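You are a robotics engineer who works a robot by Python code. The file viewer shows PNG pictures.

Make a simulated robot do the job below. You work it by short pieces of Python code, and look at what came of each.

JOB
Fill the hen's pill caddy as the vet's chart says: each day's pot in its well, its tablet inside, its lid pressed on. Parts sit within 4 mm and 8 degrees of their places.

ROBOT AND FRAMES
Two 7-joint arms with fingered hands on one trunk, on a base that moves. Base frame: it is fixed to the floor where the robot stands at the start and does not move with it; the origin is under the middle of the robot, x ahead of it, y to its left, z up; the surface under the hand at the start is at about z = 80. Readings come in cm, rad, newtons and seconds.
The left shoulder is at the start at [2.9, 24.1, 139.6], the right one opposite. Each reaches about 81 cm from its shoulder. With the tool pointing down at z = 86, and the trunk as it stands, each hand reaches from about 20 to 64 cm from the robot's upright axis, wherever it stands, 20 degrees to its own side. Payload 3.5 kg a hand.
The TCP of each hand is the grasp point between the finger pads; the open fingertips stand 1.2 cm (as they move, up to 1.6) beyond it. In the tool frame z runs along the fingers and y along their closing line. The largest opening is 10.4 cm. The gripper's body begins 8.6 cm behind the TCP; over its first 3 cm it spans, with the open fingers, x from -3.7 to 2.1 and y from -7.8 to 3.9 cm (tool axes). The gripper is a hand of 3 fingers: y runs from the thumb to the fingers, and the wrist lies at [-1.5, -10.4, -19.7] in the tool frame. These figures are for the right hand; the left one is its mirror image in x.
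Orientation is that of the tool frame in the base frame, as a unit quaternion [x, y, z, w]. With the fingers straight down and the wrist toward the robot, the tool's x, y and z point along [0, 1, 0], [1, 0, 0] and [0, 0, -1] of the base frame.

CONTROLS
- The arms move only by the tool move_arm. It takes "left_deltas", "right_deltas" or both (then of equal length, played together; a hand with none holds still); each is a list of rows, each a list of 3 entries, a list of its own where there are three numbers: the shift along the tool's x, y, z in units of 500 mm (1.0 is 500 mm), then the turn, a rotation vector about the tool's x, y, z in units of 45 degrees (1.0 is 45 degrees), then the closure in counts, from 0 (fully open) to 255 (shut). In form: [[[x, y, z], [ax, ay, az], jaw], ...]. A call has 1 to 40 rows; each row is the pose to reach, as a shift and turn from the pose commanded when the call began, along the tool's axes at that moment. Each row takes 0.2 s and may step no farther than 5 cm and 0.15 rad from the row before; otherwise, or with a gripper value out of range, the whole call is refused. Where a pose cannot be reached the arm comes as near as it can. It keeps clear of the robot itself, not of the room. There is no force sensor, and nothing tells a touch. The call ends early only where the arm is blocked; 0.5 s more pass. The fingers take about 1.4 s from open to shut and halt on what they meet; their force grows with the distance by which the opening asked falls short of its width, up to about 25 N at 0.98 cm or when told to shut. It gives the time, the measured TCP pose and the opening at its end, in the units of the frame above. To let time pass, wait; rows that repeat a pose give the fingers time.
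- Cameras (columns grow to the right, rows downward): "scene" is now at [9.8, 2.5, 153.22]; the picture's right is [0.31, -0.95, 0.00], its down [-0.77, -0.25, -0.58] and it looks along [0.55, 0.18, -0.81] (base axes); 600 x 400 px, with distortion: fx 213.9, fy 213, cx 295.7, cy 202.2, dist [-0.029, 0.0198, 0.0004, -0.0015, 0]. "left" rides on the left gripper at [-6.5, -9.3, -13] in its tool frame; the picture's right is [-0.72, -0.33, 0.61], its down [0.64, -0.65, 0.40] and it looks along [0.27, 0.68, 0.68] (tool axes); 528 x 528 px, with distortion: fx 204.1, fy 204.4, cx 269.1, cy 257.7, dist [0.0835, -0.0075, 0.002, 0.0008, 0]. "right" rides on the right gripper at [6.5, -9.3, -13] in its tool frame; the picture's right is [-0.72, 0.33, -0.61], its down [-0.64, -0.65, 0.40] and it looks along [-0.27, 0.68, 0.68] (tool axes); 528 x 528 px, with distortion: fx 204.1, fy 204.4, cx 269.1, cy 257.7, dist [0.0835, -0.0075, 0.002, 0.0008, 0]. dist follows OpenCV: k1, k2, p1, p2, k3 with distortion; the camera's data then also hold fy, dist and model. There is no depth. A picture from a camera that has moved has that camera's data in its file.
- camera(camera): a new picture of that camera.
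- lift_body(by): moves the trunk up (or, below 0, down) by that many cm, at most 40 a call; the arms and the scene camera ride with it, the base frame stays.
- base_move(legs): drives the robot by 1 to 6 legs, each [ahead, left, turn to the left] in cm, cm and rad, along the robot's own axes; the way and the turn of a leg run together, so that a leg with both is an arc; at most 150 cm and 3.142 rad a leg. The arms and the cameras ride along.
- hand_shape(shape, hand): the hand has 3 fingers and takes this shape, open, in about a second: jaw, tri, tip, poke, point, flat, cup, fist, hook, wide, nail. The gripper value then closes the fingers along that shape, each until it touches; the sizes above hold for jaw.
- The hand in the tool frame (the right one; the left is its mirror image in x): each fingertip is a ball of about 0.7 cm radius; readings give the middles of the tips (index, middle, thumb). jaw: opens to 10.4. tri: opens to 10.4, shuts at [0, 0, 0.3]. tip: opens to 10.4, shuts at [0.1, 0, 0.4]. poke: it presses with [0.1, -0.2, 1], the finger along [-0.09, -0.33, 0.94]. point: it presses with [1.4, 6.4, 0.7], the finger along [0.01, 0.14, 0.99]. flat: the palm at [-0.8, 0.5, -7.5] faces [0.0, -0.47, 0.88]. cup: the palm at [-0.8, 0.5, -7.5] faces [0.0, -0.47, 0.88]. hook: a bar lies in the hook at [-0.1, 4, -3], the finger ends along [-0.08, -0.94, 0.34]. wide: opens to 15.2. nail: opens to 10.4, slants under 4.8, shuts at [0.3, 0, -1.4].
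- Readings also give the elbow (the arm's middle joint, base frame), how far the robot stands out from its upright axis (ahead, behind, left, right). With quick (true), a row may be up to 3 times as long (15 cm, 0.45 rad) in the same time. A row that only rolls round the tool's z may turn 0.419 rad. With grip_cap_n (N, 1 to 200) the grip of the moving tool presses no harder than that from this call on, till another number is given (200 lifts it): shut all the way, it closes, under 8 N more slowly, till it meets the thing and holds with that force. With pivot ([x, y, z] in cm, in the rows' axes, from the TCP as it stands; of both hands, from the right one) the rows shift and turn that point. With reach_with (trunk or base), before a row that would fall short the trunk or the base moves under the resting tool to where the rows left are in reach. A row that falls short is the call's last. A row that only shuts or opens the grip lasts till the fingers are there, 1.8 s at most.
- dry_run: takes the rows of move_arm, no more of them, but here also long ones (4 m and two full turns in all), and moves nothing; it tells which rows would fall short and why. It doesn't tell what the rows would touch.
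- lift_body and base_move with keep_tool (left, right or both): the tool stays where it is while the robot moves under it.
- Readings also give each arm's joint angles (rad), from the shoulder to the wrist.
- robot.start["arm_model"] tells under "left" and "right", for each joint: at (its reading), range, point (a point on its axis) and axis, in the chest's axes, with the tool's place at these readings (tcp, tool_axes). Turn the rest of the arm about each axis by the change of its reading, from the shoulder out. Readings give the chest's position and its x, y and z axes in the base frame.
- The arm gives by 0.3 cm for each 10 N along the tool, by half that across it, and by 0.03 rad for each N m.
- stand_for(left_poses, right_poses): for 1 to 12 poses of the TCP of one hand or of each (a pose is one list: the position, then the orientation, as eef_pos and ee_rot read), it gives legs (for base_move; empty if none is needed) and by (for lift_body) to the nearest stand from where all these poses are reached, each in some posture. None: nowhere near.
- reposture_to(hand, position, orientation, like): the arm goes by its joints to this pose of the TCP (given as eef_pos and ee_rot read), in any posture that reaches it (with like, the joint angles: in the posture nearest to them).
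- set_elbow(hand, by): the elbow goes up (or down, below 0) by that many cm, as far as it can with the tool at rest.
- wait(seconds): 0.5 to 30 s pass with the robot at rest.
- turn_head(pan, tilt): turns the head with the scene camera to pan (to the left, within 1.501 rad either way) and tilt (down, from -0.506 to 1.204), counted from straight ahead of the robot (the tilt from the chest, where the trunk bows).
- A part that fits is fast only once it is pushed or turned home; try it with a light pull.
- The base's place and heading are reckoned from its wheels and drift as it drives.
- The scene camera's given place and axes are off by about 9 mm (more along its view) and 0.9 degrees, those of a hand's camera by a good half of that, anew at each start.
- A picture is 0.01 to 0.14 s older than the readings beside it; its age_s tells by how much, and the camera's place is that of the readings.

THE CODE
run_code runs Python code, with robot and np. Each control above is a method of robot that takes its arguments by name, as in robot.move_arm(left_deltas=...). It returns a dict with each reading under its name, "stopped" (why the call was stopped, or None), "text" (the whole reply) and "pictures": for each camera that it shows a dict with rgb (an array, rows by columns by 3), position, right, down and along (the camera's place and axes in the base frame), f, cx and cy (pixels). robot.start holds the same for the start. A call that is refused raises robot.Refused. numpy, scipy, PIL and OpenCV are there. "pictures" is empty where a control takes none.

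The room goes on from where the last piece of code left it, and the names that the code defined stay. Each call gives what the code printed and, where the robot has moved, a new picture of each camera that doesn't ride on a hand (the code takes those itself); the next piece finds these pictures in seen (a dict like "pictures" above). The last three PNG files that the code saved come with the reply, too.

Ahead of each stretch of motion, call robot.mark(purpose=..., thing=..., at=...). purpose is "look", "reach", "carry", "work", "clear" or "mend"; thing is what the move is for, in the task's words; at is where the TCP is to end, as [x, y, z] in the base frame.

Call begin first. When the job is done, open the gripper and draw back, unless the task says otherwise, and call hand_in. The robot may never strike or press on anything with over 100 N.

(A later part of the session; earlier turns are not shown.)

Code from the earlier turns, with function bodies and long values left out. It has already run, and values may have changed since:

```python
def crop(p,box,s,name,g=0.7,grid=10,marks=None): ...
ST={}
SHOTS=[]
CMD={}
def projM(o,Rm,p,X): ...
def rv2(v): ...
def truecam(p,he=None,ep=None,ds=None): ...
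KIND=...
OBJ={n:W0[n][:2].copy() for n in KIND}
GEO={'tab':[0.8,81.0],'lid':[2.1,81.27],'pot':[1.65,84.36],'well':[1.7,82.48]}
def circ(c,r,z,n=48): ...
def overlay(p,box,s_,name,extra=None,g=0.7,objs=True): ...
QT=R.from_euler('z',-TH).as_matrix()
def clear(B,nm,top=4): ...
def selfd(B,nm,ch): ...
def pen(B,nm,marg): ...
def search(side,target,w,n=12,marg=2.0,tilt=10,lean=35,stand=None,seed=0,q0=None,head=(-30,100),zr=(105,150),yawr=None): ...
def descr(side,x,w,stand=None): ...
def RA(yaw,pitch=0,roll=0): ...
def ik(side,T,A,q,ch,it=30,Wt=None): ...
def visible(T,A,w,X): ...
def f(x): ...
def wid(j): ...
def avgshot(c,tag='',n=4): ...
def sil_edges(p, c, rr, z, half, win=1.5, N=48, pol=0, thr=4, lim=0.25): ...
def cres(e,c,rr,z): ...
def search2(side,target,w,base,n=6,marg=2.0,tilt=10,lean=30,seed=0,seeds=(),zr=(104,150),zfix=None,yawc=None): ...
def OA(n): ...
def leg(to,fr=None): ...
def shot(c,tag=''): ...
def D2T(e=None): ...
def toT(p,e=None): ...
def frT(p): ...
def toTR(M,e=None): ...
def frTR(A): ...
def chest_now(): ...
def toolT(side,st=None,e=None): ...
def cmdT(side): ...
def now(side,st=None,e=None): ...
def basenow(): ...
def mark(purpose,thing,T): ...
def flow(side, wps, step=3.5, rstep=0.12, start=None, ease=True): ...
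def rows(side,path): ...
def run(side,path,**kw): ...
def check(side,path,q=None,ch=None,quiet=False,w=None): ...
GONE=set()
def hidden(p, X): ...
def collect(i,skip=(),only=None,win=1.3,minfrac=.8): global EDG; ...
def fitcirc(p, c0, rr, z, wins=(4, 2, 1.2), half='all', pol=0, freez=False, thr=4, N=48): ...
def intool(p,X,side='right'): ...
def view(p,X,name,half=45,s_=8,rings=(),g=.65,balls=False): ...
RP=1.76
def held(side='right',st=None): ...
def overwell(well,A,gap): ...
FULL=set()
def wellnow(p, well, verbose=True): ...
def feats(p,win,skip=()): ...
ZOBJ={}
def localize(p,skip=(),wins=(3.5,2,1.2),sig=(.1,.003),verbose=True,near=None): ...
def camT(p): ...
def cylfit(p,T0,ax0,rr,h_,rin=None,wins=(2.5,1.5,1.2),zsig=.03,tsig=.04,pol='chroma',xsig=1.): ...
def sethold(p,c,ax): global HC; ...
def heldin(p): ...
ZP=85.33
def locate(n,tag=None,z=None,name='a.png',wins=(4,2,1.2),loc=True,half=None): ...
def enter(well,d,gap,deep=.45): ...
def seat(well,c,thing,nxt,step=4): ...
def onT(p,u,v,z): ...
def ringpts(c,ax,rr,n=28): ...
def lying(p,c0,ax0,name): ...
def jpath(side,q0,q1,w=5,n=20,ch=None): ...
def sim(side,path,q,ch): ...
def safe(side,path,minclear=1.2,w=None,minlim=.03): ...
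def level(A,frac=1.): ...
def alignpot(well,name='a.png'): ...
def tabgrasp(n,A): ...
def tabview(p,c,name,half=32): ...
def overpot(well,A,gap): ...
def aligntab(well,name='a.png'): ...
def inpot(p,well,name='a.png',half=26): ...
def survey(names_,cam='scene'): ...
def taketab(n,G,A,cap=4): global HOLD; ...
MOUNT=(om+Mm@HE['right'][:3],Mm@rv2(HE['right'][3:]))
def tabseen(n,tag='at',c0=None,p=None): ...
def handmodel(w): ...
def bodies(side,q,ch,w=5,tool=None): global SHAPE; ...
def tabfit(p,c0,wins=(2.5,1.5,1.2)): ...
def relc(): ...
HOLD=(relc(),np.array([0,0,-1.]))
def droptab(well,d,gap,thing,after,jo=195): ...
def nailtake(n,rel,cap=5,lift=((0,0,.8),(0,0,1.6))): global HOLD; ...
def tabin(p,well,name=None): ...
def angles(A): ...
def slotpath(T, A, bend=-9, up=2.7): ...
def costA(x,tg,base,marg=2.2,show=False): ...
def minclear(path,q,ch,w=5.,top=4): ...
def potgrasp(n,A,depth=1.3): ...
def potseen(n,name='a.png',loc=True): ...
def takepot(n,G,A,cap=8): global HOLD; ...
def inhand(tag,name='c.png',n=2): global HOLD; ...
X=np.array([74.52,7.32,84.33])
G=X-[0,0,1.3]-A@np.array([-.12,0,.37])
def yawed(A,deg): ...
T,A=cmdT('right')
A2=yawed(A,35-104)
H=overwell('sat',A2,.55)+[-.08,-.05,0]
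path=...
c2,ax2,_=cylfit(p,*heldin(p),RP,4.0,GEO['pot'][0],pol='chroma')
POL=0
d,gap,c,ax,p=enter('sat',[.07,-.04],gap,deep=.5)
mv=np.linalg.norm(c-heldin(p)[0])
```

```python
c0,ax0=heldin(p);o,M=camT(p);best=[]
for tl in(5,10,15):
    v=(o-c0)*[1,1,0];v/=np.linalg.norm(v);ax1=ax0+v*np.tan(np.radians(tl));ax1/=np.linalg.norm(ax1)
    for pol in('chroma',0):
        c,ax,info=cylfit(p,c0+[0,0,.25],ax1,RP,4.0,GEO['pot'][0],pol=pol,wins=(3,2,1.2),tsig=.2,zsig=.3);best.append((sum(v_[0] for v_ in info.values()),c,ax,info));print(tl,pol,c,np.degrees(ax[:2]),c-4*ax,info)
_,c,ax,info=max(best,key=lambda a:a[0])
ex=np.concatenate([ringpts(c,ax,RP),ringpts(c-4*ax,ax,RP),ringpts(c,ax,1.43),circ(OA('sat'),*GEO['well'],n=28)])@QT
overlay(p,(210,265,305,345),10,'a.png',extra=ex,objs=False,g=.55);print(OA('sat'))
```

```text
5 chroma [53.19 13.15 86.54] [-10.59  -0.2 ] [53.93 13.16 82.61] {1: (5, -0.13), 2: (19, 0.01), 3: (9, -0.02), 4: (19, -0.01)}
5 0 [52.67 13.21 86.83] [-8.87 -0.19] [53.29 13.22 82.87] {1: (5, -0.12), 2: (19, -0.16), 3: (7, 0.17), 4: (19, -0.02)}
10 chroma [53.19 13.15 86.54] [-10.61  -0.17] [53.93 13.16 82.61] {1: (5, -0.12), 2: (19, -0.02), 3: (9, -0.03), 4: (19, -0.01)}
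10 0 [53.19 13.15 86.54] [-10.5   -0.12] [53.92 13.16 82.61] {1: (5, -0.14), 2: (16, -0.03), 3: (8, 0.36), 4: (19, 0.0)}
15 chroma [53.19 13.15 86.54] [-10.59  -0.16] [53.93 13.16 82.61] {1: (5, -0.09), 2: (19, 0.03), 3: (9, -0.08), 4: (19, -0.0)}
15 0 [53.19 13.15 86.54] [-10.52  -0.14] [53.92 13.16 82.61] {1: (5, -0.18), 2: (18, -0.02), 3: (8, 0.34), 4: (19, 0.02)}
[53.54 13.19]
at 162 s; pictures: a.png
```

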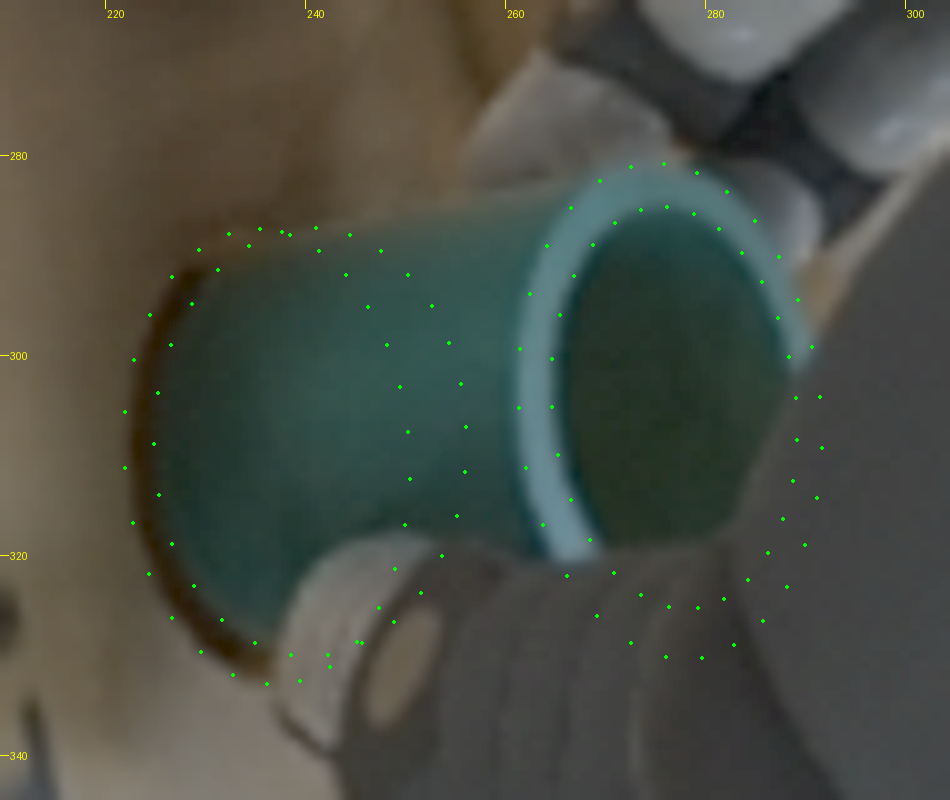

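```python
sethold(p,c,ax)
def potpose(bt,ax,bt2,ax2):
    # command that takes the held pot from foot bt / axis ax to foot bt2 / axis ax2
    T,A=cmdT('right');ax2=np.array(ax2,float)/np.linalg.norm(ax2);v=np.cross(ax,ax2);Q=rv2(v/np.linalg.norm(v)*np.arcsin(np.linalg.norm(v)))
    return np.array(bt2)+Q@(T-bt),Q@A,255
bt=c-4*ax;W=np.r_[OA('sat'),GEO['well'][1]]
path=[potpose(bt,ax,W+[.1,0,.14],[-.17,0,1]),potpose(bt,ax,W+[-.1,0,.05],[-.13,0,1]),potpose(bt,ax,W+[-.1,0,-.1],[-.06,0,1]),potpose(bt,ax,W+[-.06,0,-.3],[-.01,0,1]),potpose(bt,ax,W+[-.03,0,-.5],[0,0,1])]
safe('right',path,w=3);mark('mend','teal pot',path[-1][0]);run('right',path)
def alignpot(well,name='a.png'):
    p=avgshot('right','over '+well,3);localize(p,skip=[well],near=OA(well),verbose=False)
    c0,ax0=heldin(p);c,ax,info=cylfit(p,c0,ax0,RP,4.0,GEO['pot'][0],pol=POL,wins=(4,2,1.2),tsig=.1,zsig=.1);bt=c-4*ax;d=OA(well)-bt[:2]
    print('ds',p['ds'][:3],'moved',c-c0,'tilt',np.degrees(ax[:2]),info,'top',c,'corr',d,'by top',OA(well)-c[:2],'gap',round(bt[2]-GEO['well'][1],2))
    ex=np.concatenate([ringpts(c,ax,RP),ringpts(c,ax,1.43),ringpts(bt,ax,RP),circ(OA(well),*GEO['well'],n=28)])@QT
    overlay(p,(205,265,305,350),7,name,extra=ex,objs=False,g=.55)
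    return d,bt[2]-GEO['well'][1],c,ax,p
POL='chroma';d,gap,c,ax,p=alignpot('sat')
```

```text
5 rows; [('middle-foot', (4.8, 4)), ('tip-foot', (5.0, 3))] lim 0.25 (6, 0) ikerr 0.0 self 2.6 q [ 0.8  -0.05 -1.41  1.65  0.06 -1.7   1.  ] el [ 48.7 -17.  100.9]
t 163.6 at [53.71 13.65 84.46] err [0.04 0.29 0.1 ] rot [-0.04 -0.33  0.25] w 2.79 el [ 50.5 -16.7 102.4] chest 123.92
ds [ 0.13 -0.04  0.04] moved [-0.21 -0.01 -0.04] tilt [-15.74   5.22] {1: (6, 0.49), 2: (14, -0.01), 3: (6, 0.15), 4: (6, -0.69)} top [53.35 13.31 85.97] corr [-0.91  0.24] by top [ 0.19 -0.12] gap -0.31
at 164 s; pictures: scene, a.png
```

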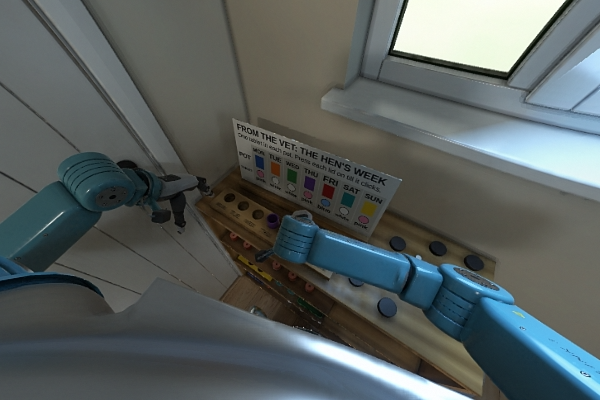

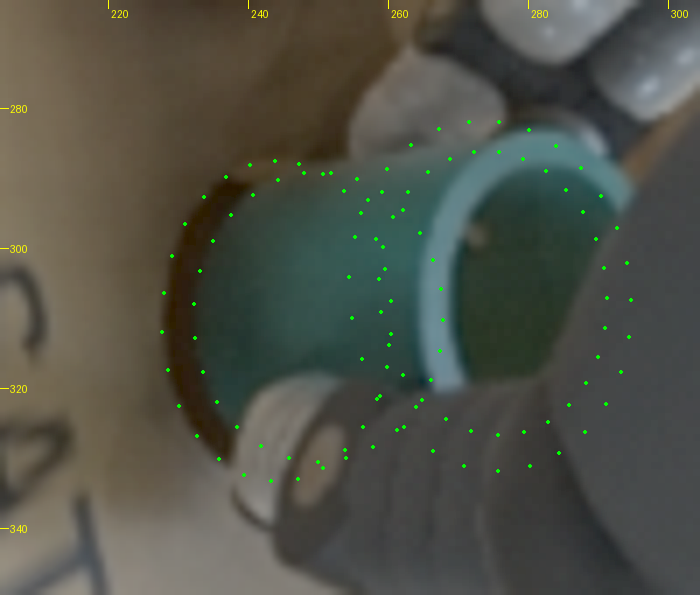

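```python
def refit(p,c0,ax0,name='a.png',well=None):
    o,M=camT(p);v=(o-c0)*[1,1,0];v/=np.linalg.norm(v);best=[];ray_=(c0-o)/np.linalg.norm(c0-o);up=np.cross(np.cross(ray_,[0,0,1.]),ray_);up/=np.linalg.norm(up)
    for tl in(-8,0,8,16):
        for dz in(0,.35,.7):
            ax1=ax0+v*np.tan(np.radians(tl));ax1/=np.linalg.norm(ax1)
            c,ax,info=cylfit(p,c0+up*dz,ax1,RP,4.0,GEO['pot'][0],pol='chroma',wins=(3,1.8,1.0),tsig=.2,zsig=.25)
            best.append((sum(v_[0]*(1-abs(v_[1])) for v_ in info.values()),c,ax,info))
    _,c,ax,info=max(best,key=lambda a:a[0]);rel=MOUNT[0]+MOUNT[1]@(camT(p)[1].T@(c-o));axr=MOUNT[1]@(camT(p)[1].T@ax)
    print('top',c,'tilt',np.degrees(ax[:2]),'foot',c-4*ax,info,'in tool',rel,'axis at ball level',rel+axr*(.37-rel[2])/axr[2],'depth',(.37-rel[2])/-axr[2])
    ex=np.concatenate([ringpts(c,ax,RP),ringpts(c,ax,1.43),ringpts(c-4*ax,ax,RP)]+([circ(OA(well),*GEO['well'],n=28)] if well else []))@QT
    overlay(p,(205,265,305,350),9,name,extra=ex,objs=False,g=.55);return c,ax
c,ax=refit(p,*heldin(p),'b.png','sat');sethold(p,c,ax)
T,A=cmdT('right');run('right',[(T+[0,0,.5],A,255),(T+[0,0,1.1],A,255)])
p=avgshot('right','teal freed',3);localize(p,skip=['sat'],near=OA('sat'));c,ax=refit(p,*heldin(p),'a.png','sat');print(ST['right_fingertips'])
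```

```text
top [53.31 13.08 86.67] tilt [-8.07  0.01] foot [53.87 13.08 82.71] {1: (4, -0.06), 2: (15, 0.0), 3: (7, 0.0), 4: (16, -0.02)} in tool [-0.62 -0.71 -1.99] axis at ball level [-0.27 -0.31  0.37] depth 2.4210787670429754
t 164.6 at [53.74 13.63 85.24] err [ 0.07  0.26 -0.22] rot [-0.18 -0.11  0.33] w 2.73 el [ 51.4 -16.5 103.8] chest 123.91
loc [ 0.01 -0.07  0.16 -0.09 -0.07 -0.1 ] ['lidD 0.79', 'wed 0.10', 'tue 0.11', 'p_fri 0.10', 'p_thu 0.29', 'p_sun 0.18']
top [53.4  13.   87.45] tilt [-6.23  0.65] foot [53.83 12.96 83.47] {1: (2, -0.38), 2: (15, -0.07), 3: (9, -0.01), 4: (14, 0.0)} in tool [-0.63 -0.57 -1.99] axis at ball level [-0.25 -0.24  0.37] depth 2.410729206886243
[[0.48, 1.8, 0.34], [-0.97, 2.01, 0.34], [0.02, -2.22, 0.25]]
at 165 s; pictures: scene, b.png, a.png
```

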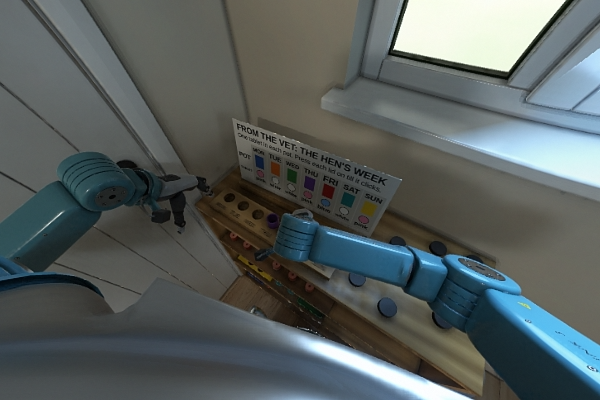

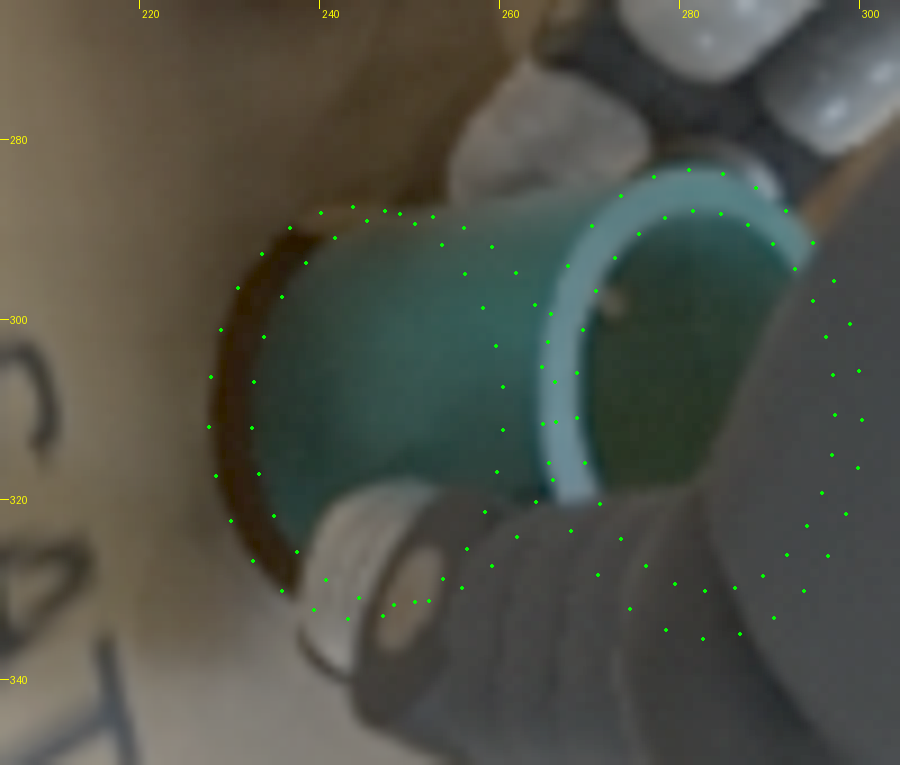

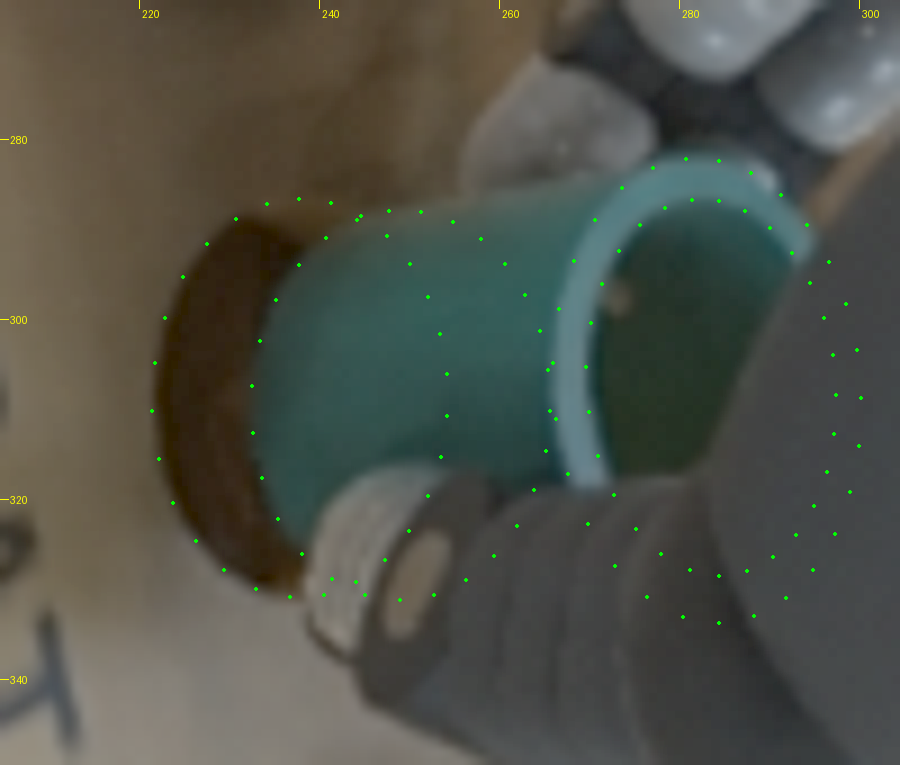

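```python
sethold(p,c,ax);pr=p
pl=avgshot('left','teal 2nd',6);localize(pl,skip=['sat'],near=OA('sat'));ps=avgshot('scene','teal 2nd',6);localize(ps,skip=['sat'])
ex=np.concatenate([ringpts(c,ax,RP),ringpts(c-4*ax,ax,RP),circ(OA('sat'),*GEO['well'],n=28)])@QT
overlay(pl,(428,60,528,190),8,'a.png',extra=ex,objs=False,g=.55);overlay(ps,(270,205,340,275),12,'b.png',extra=ex,objs=False,g=.55)
```

```text
loc [-0.05 -0.05  0.03 -0.03  0.05 -0.08] ['wed 0.09', 'tue 0.10', 'mon 0.15', 'p_fri 0.11', 'p_thu 0.09']
loc [ 0.02 -0.01  0.   -0.04 -0.04 -0.01] ['lidB 0.15', 'lidF 0.10', 'wed 0.09', 'tue 0.10', 'mon 0.10', 'p_thu 0.20']
at 165 s; pictures: a.png, b.png
```

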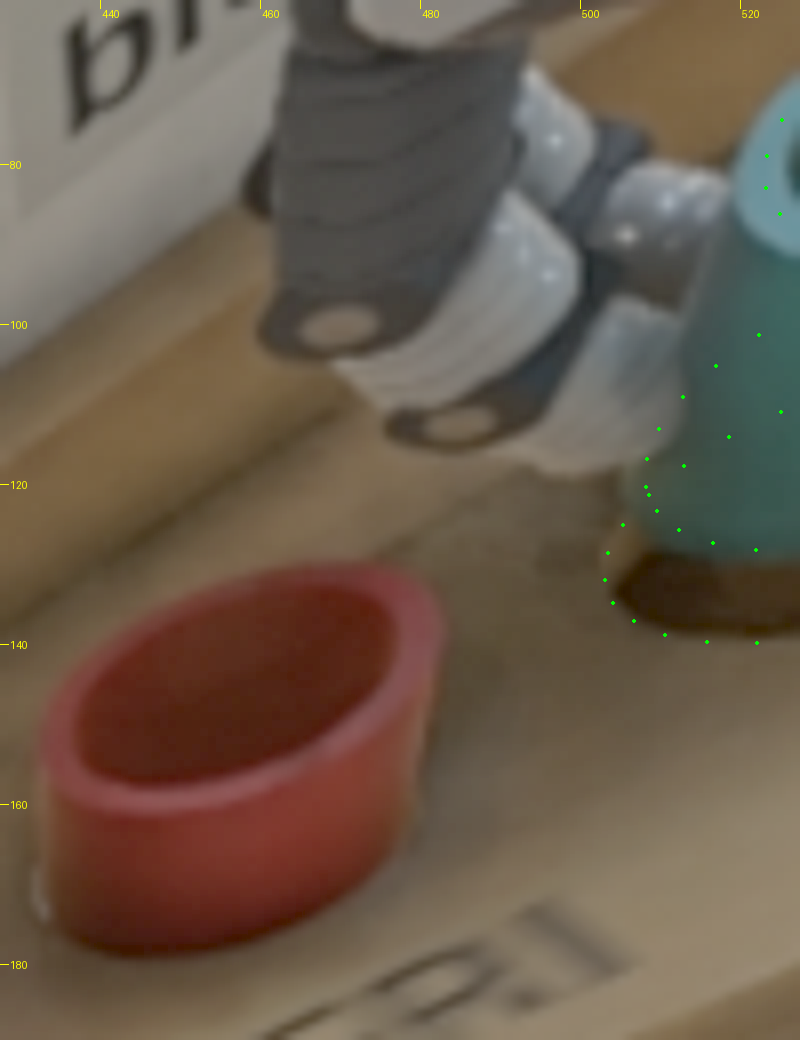

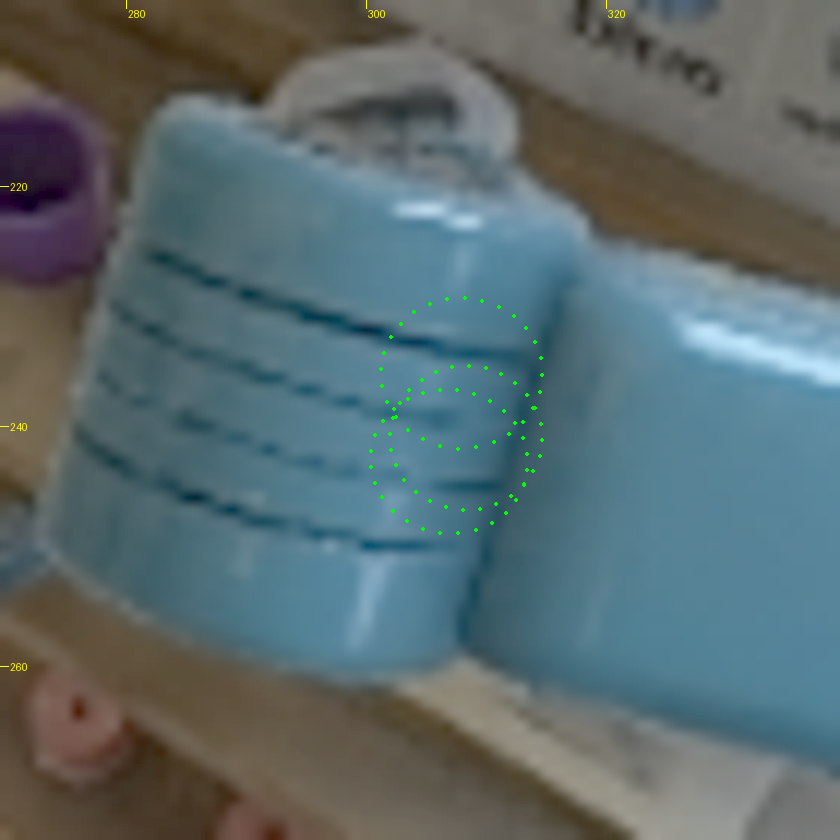

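```python
import inspect
print(cmdT('right')[0],angles(cmdT('right')[1]),toolT('right')[0],ST['right_gripper_width'],ST['right_fingertips'])
pr=avgshot('right','teal again',4);localize(pr,skip=['sat'],near=OA('sat'))
c0,ax0=heldin(pr);print(c0,ax0)
c,ax=refit(pr,c0,ax0,'a.png',well='sat')
crop(pr,(130,200,400,440),4,'b.png',g=.6)
print(camT(pr)[0])
```

```text
[53.67 13.37 85.46] [ 34.84  -2.86 -13.06] [53.74 13.63 85.24] 2.73 [[0.48, 1.8, 0.34], [-0.97, 2.01, 0.34], [0.02, -2.22, 0.25]]
loc [ 0.01 -0.07  0.16 -0.09 -0.07 -0.1 ] ['lidD 0.78', 'wed 0.11', 'tue 0.11', 'p_fri 0.11', 'p_thu 0.30', 'p_sun 0.18']
[53.4  13.   87.45] [-0.11  0.01  0.99]
top [53.39 13.   87.45] tilt [-6.3   0.73] foot [53.83 12.95 83.47] {1: (2, -0.34), 2: (15, -0.0), 3: (9, -0.01), 4: (14, 0.01)} in tool [-0.63 -0.57 -1.99] axis at ball level [-0.25 -0.25  0.37] depth 2.413309193185581
[41.75 16.12 96.57]
at 165 s; pictures: a.png, b.png
```

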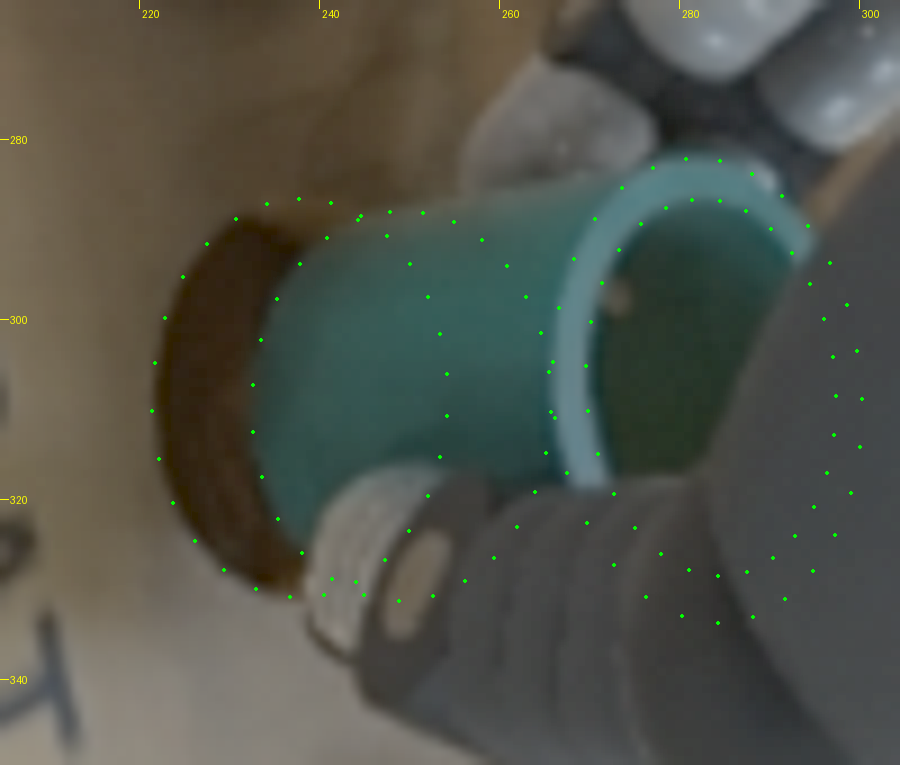

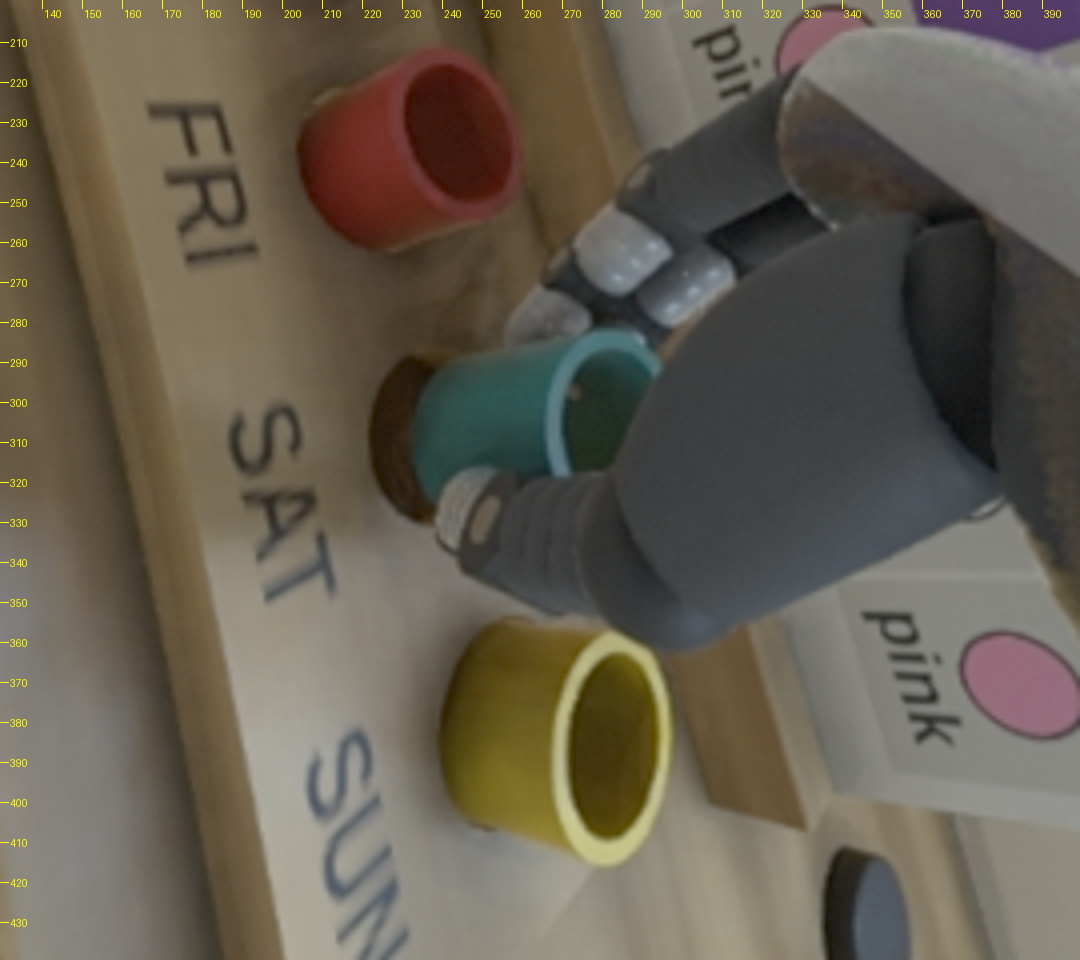

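```python
pl=avgshot('left','teal again',5);localize(pl,skip=['sat'],near=OA('sat'))
print(camT(pl)[0])
o,M=truecam(pl);print(projM(o,M,pl,QT.T@c),projM(o,M,pl,QT.T@(c-4*ax)))
u,v=projM(o,M,pl,QT.T@(c-2*ax))[0]
ex=np.concatenate([ringpts(c,ax,RP),ringpts(c-4*ax,ax,RP),circ(OA('sat'),*GEO['well'],n=28),circ(OA('p_fri'),RP,ZP,n=28),circ(OA('p_sun'),RP,ZP,n=28)])@QT
overlay(pl,(438,int(v-45),528,int(v+45)),10,'a.png',extra=ex,objs=False,g=.55)
crop(pl,(438,int(v-45),528,int(v+45)),10,'b.png',g=.55)
crop(pl,(0,0,528,528),2,'c.png',g=.6,grid=50)
```

```text
loc [-0.05 -0.05  0.03 -0.02  0.05 -0.09] ['wed 0.10', 'tue 0.10', 'mon 0.20', 'p_fri 0.12', 'p_thu 0.10']
[ 34.66  29.64 108.53]
[[561.05  67.76]] [[539.27 109.8 ]]
at 165 s; pictures: a.png, b.png, c.png
```

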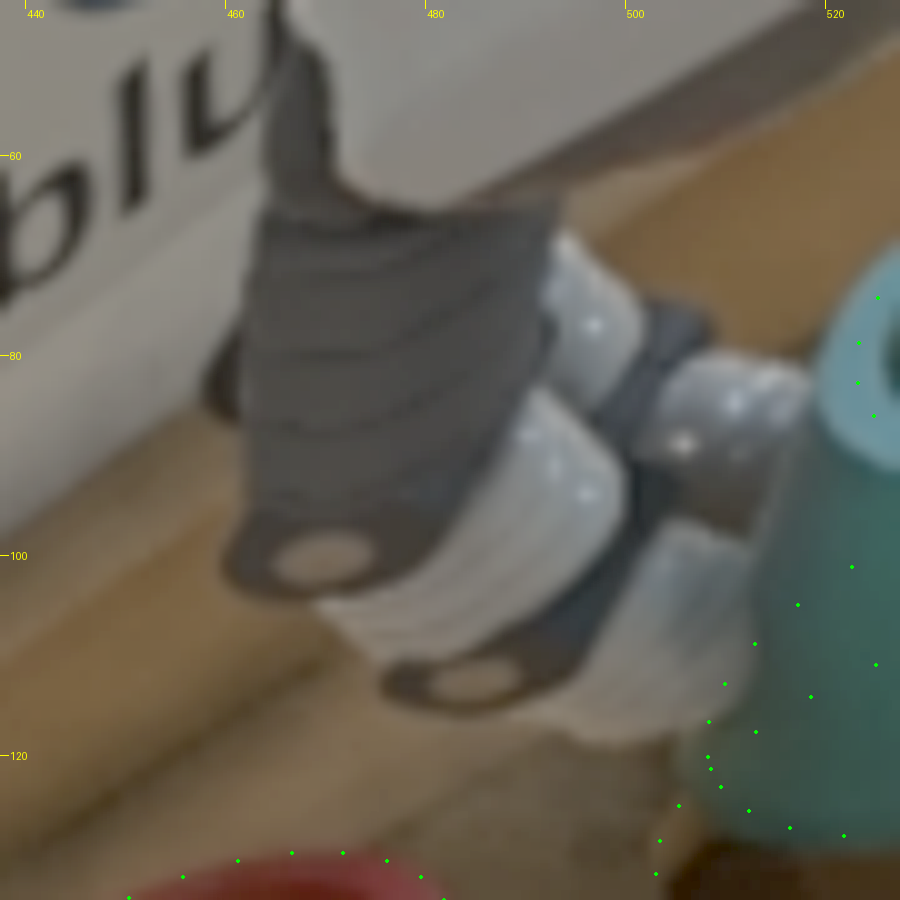

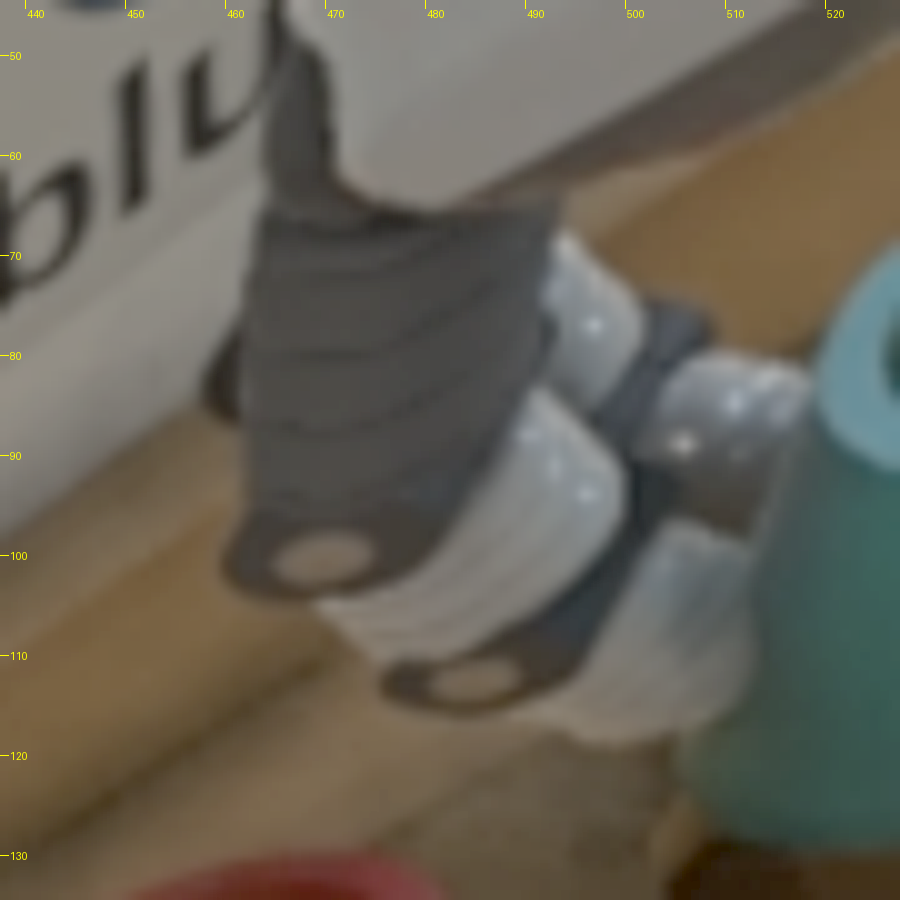

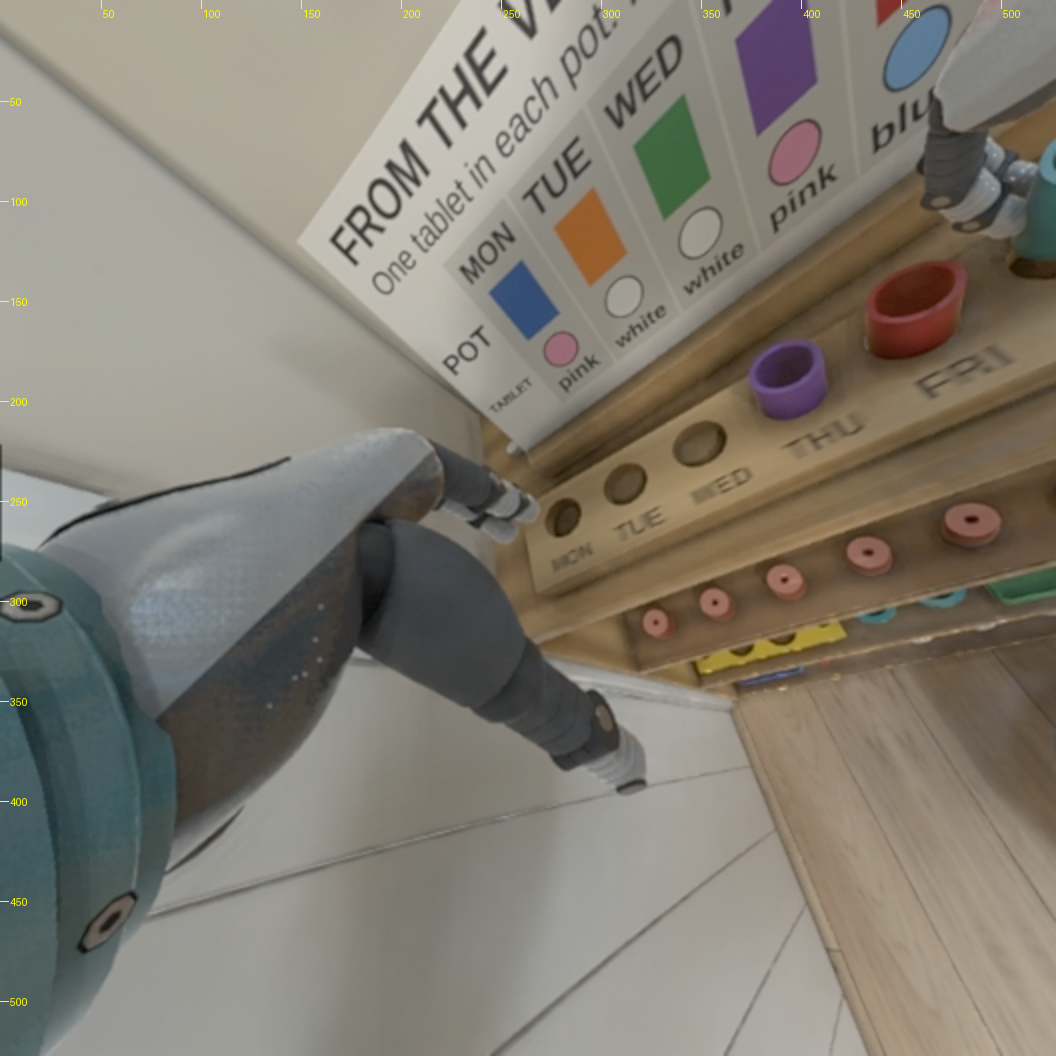

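```python
pl.pop('ds',None);localize(pl,near=OA('sat'))
def ring(c,ax,r,n=240):
    e1=np.cross(ax,[0,1.,0]);e1/=np.linalg.norm(e1);e2=np.cross(ax,e1);t=np.arange(n)*2*np.pi/n
    return c+r*(np.cos(t)[:,None]*e1+np.sin(t)[:,None]*e2)
def pj(p,X): o,M=camT(p);return projM(o,M,p,X)
# hand-read edge points in the left picture
Ltop=np.array([[519.3,82.5],[522.3,89.3],[521.0,75.5],[524.5,71.0]]);Lfoot=np.array([[505.0,121.0],[508,126.3],[514,129.0],[522,129.3]]);Lwell=np.array([[504.0,133.5],[506.8,129.0]])
def dist(P_,U): return np.array([np.linalg.norm(U-q,axis=1).min() for q in P_])
print('well',dist(Lwell,pj(pl,ring(np.r_[OA('sat'),GEO['well'][1]],np.array([0,0,1.]),1.85,900))))
o=camT(pr)[0]
for s in (0,.15,.3,.45,.6):
    r_=(c-2*ax-o);r_/=np.linalg.norm(r_);cc=c+s*r_
    print(s,cc,dist(Ltop,pj(pl,ring(cc,ax,RP,900))),dist(Lfoot,pj(pl,ring(cc-4*ax,ax,RP,900))))
cc=c+.4*r_
ex=np.concatenate([ringpts(cc,ax,RP),ringpts(cc-4*ax,ax,RP),circ(OA('sat'),*GEO['well'],n=28),circ(OA('p_fri'),RP,ZP,n=28),circ(OA('p_sun'),RP,ZP,n=28)])@QT
overlay(pl,(428,60,528,190),8,'a.png',extra=ex,objs=False,g=.55)
ex=np.concatenate([ringpts(cc,ax,RP),ringpts(cc,ax,1.43),ringpts(cc-4*ax,ax,RP),circ(OA('sat'),*GEO['well'],n=28),circ(OA('p_fri'),RP,ZP,n=28),circ(OA('p_sun'),RP,ZP,n=28)])@QT
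overlay(pr,(195,200,315,420),5,'b.png',extra=ex,objs=False,g=.55)
```

```text
loc [-0.05 -0.05  0.03 -0.02  0.05 -0.09] ['wed 0.10', 'tue 0.10', 'mon 0.20', 'p_fri 0.12', 'p_thu 0.10']
well [0.55 3.26]
0 [53.39 13.   87.45] [3.88 4.03 3.36 2.51] [3.4  3.29 2.42 1.15]
0.15 [53.5  12.97 87.35] [2.94 3.11 2.7  2.05] [2.7  2.71 2.08 1.01]
0.3 [53.61 12.94 87.25] [2.03 2.2  2.08 1.61] [2.01 2.16 1.77 0.89]
0.45 [53.72 12.92 87.15] [1.14 1.33 1.5  1.2 ] [1.32 1.63 1.47 0.78]
0.6 [53.82 12.89 87.05] [0.29 0.48 0.95 0.82] [0.64 1.12 1.2  0.69]
at 165 s; pictures: a.png, b.png
```

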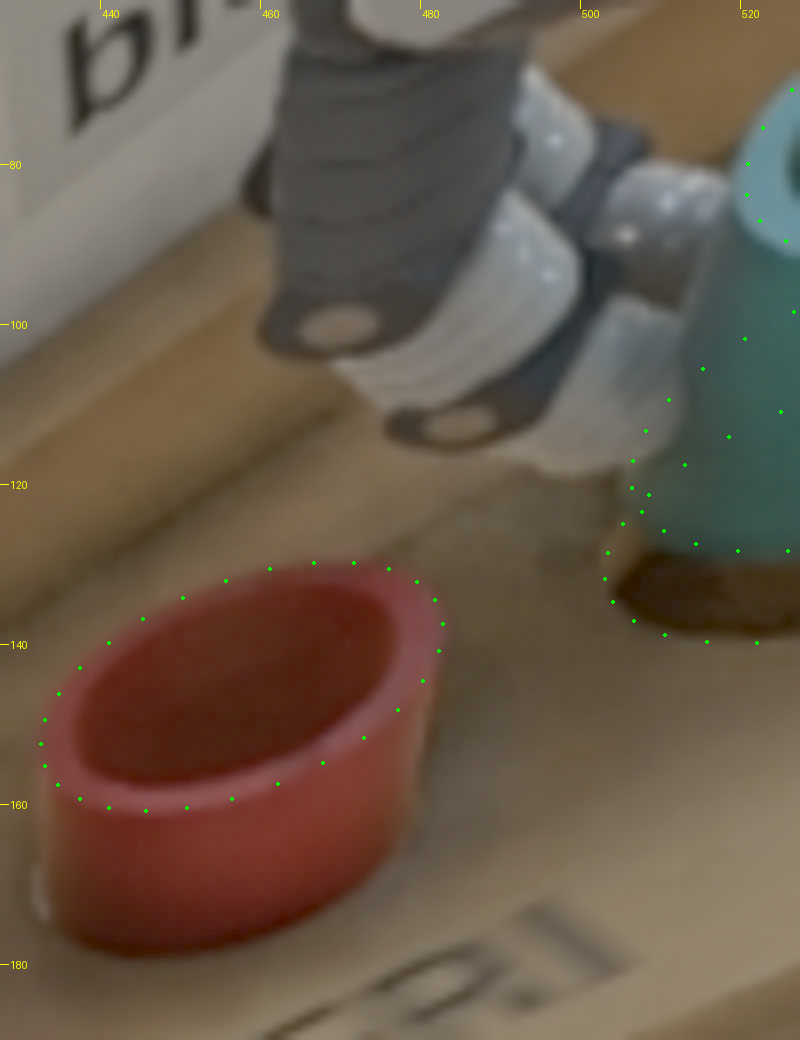

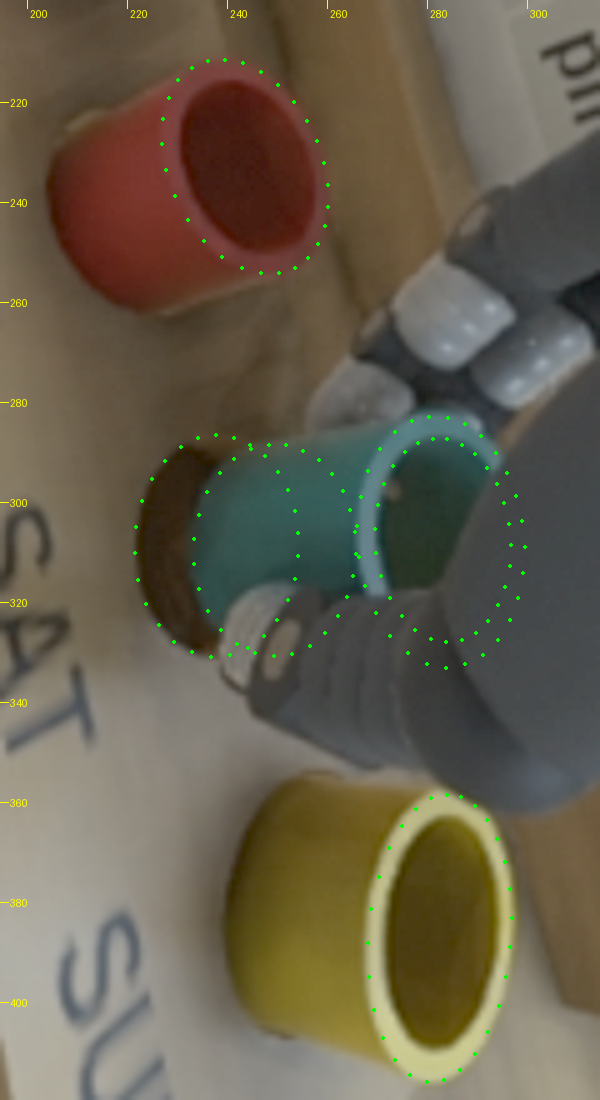

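```python
for p in SHOTS[-14:]:
    if p['cam']=='right':
        T_,A_=toolT('right',p['st']);print(p.get('tag'),p['st']['time_s'],T_,camT(p)[0],p['st']['right_gripper_width'],p['st']['right_fingertips'])
```

```text
sun inside 147.7 [56.14 13.28 93.81] [ 48.31   5.66 106.49] 2.8 [[0.18, 2.08, -1.42], [-0.92, -0.4, -4.79], [0.16, -2.2, -1.48]]
slot mouth 151.7 [73.14 -6.68 85.62] [ 65.68 -18.56  94.66] 5.13 [[0.58, 3.34, 0.38], [-1.08, 3.24, 0.47], [-0.03, -3.41, 0.28]]
pre teal 153.3 [74.39  7.47 85.81] [66.97 -4.58 94.85] 5.13 [[0.58, 3.34, 0.38], [-1.08, 3.24, 0.47], [-0.03, -3.41, 0.28]]
teal closed 155.9 [74.36  7.39 83.19] [66.97 -4.44 92.08] 2.81 [[0.57, 1.99, 0.41], [-1.14, 2.06, 0.43], [0.02, -2.41, 0.25]]
teal out 157.8 [73.36 -6.96 84.75] [ 66.1  -18.68  93.65] 2.75 [[0.54, 1.87, 0.43], [-1.16, 2.0, 0.44], [0.02, -2.41, 0.25]]
over sat 161.2 [53.51 13.58 85.8 ] [39.84 16.23 94.7 ] 2.8 [[0.58, 1.94, 0.34], [-1.16, 2.0, 0.44], [0.12, -2.4, 0.28]]
over sat 162.3 [53.67 13.53 84.98] [39.81 16.05 93.99] 2.86 [[0.53, 1.87, 0.39], [-1.08, 1.92, 0.36], [0.11, -2.23, 0.28]]
over sat 163.6 [53.71 13.65 84.46] [41.77 16.22 95.78] 2.79 [[0.66, 1.72, 0.34], [-0.97, 2.01, 0.34], [0.06, -2.3, 0.31]]
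teal freed 164.6 [53.74 13.63 85.24] [41.75 16.12 96.57] 2.73 [[0.48, 1.8, 0.34], [-0.97, 2.01, 0.34], [0.02, -2.22, 0.25]]
teal again 164.6 [53.74 13.63 85.24] [41.75 16.12 96.57] 2.73 [[0.48, 1.8, 0.34], [-0.97, 2.01, 0.34], [0.02, -2.22, 0.25]]
at 165 s; pictures: none, as the robot has not moved
```

```python
cT=c+.43*np.array([.69,-.065,-.75]);axT=ax.copy();sethold(pr,cT,axT);bt=cT-4*axT;print(bt)
T,A,_=potpose(bt,axT,np.r_[OA('sat'),82.45+.3],[0,0,1.]);print(T,angles(A))
T0,A0=cmdT('right')
path=flow('right',[(T,A,255)],step=.5,rstep=.05);safe('right',path,w=2.8)
mark('mend','teal pot into the SAT well',T);run('right',path)
def twoview(well,lbox=(428,60,528,190),rbox=(205,262,305,350)):
    global pr,pl
    pr=avgshot('right','over '+well,4);localize(pr,skip=[well],near=OA(well),verbose=False)
    c,ax=heldin(pr);bt=c-4*ax;print('held top',c,'tilt',np.degrees(ax[:2]),'foot',bt,'off',bt[:2]-OA(well),'gap',bt[2]-82.45,pr['ds'][:3])
    ex=np.concatenate([ringpts(c,ax,RP),ringpts(c,ax,1.43),ringpts(bt,ax,RP),circ(OA(well),*GEO['well'],n=28)])@QT
    overlay(pr,rbox,9,'a.png',extra=ex,objs=False,g=.55)
    if lbox:
        pl=avgshot('left','over '+well,4);localize(pl,skip=[well],near=OA(well),verbose=False);overlay(pl,lbox,8,'b.png',extra=ex,objs=False,g=.55)
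    return c,ax
c,ax=twoview('sat',lbox=(468,70,528,160))
```

```text
[54.13 12.92 83.15]
[53.34 13.61 85.1 ] [35.22 -7.6  -8.76]
4 rows; [('middle-foot', (5.1, 3)), ('tip-foot', (5.3, 0))] lim 0.31 (6, 0) ikerr 0.0 self 3.7 q [ 0.92 -0.02 -1.45  1.66  0.29 -1.66  1.1 ] el [ 51.5 -17.  103.4]
t 165.9 at [53.35 13.8  84.99] err [ 0.01  0.2  -0.11] rot [-0.08 -0.21 -0.06] w 2.79 el [ 52.6 -16.5 104.4] chest 123.88
held top [53.57 13.27 86.79] tilt [-0.   -0.12] foot [53.57 13.28 82.79] off [0.03 0.09] gap 0.3429365656362222 [ 0.14 -0.14  0.02]
at 166 s; pictures: scene, a.png, b.png
```

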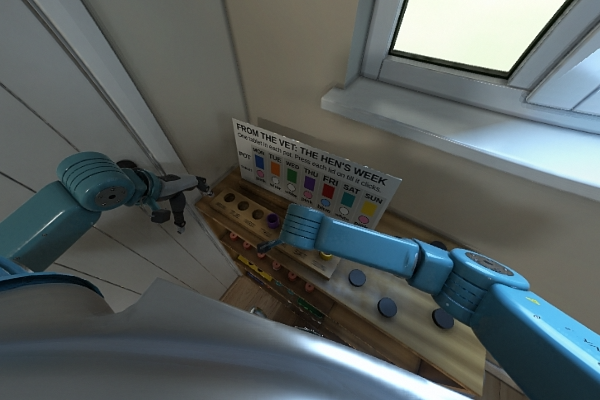

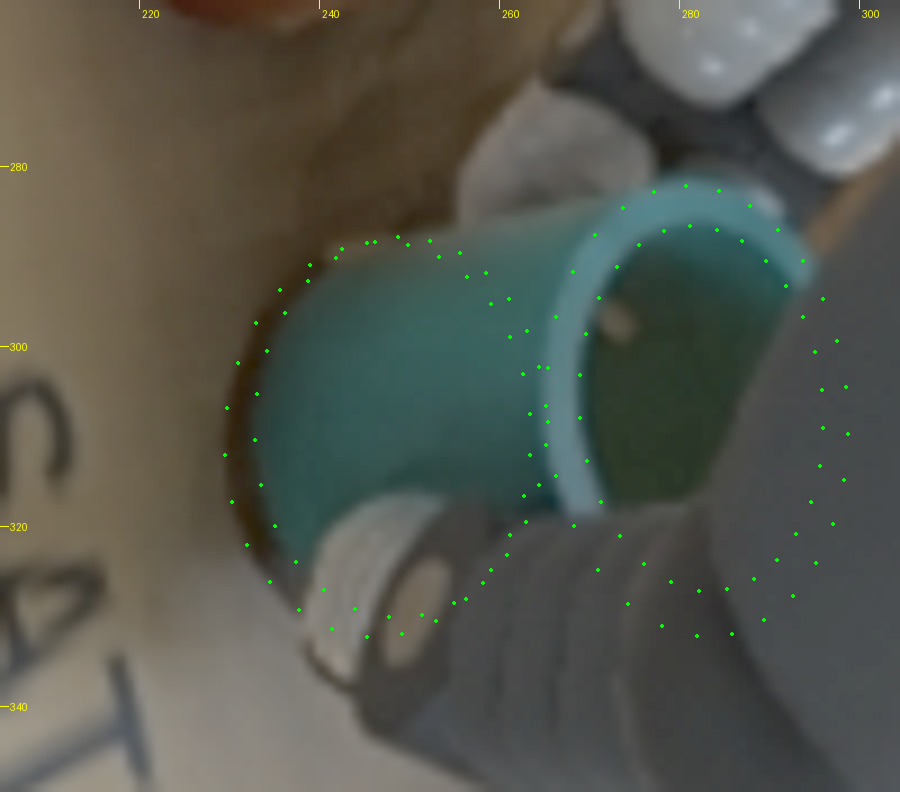

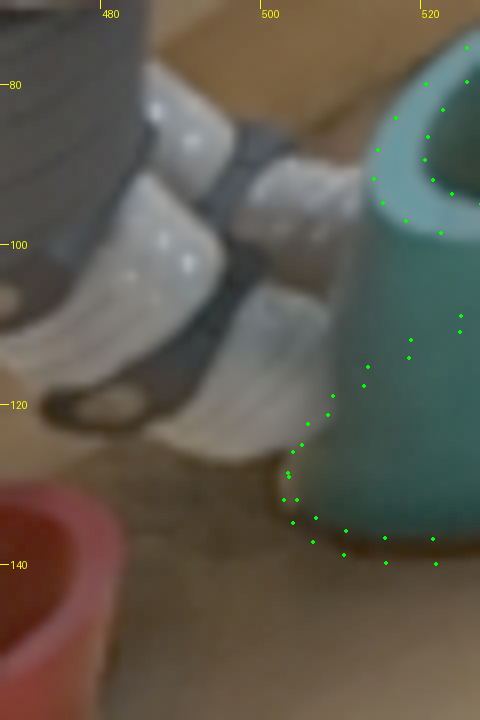

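```python
T,A=cmdT('right');T1=T+[-.06,-.12,0]
mark('carry','teal pot into the SAT well',T1+[0,0,-.8])
run('right',[(T1+[0,0,-.08],A,255),(T1+[0,0,-.25],A,255),(T1+[0,0,-.5],A,255),(T1+[0,0,-.78],A,255)])
c,ax=twoview('sat',lbox=(468,70,528,160));print(ST['right_fingertips'])
```

```text
t 167.0 at [53.29 13.74 84.15] err [ 0.01  0.25 -0.17] rot [-0.08 -0.21 -0.06] w 2.79 el [ 51.9 -16.7 104.2] chest 123.88
held top [53.52 13.14 86.05] tilt [-0.15 -0.15] foot [53.53 13.15 82.05] off [-0.01 -0.04] gap -0.3958876654100294 [ 0.08 -0.03  0.04]
[[0.48, 1.8, 0.34], [-1.13, 2.03, 0.4], [0.02, -2.22, 0.25]]
at 167 s; pictures: scene, a.png, b.png
```

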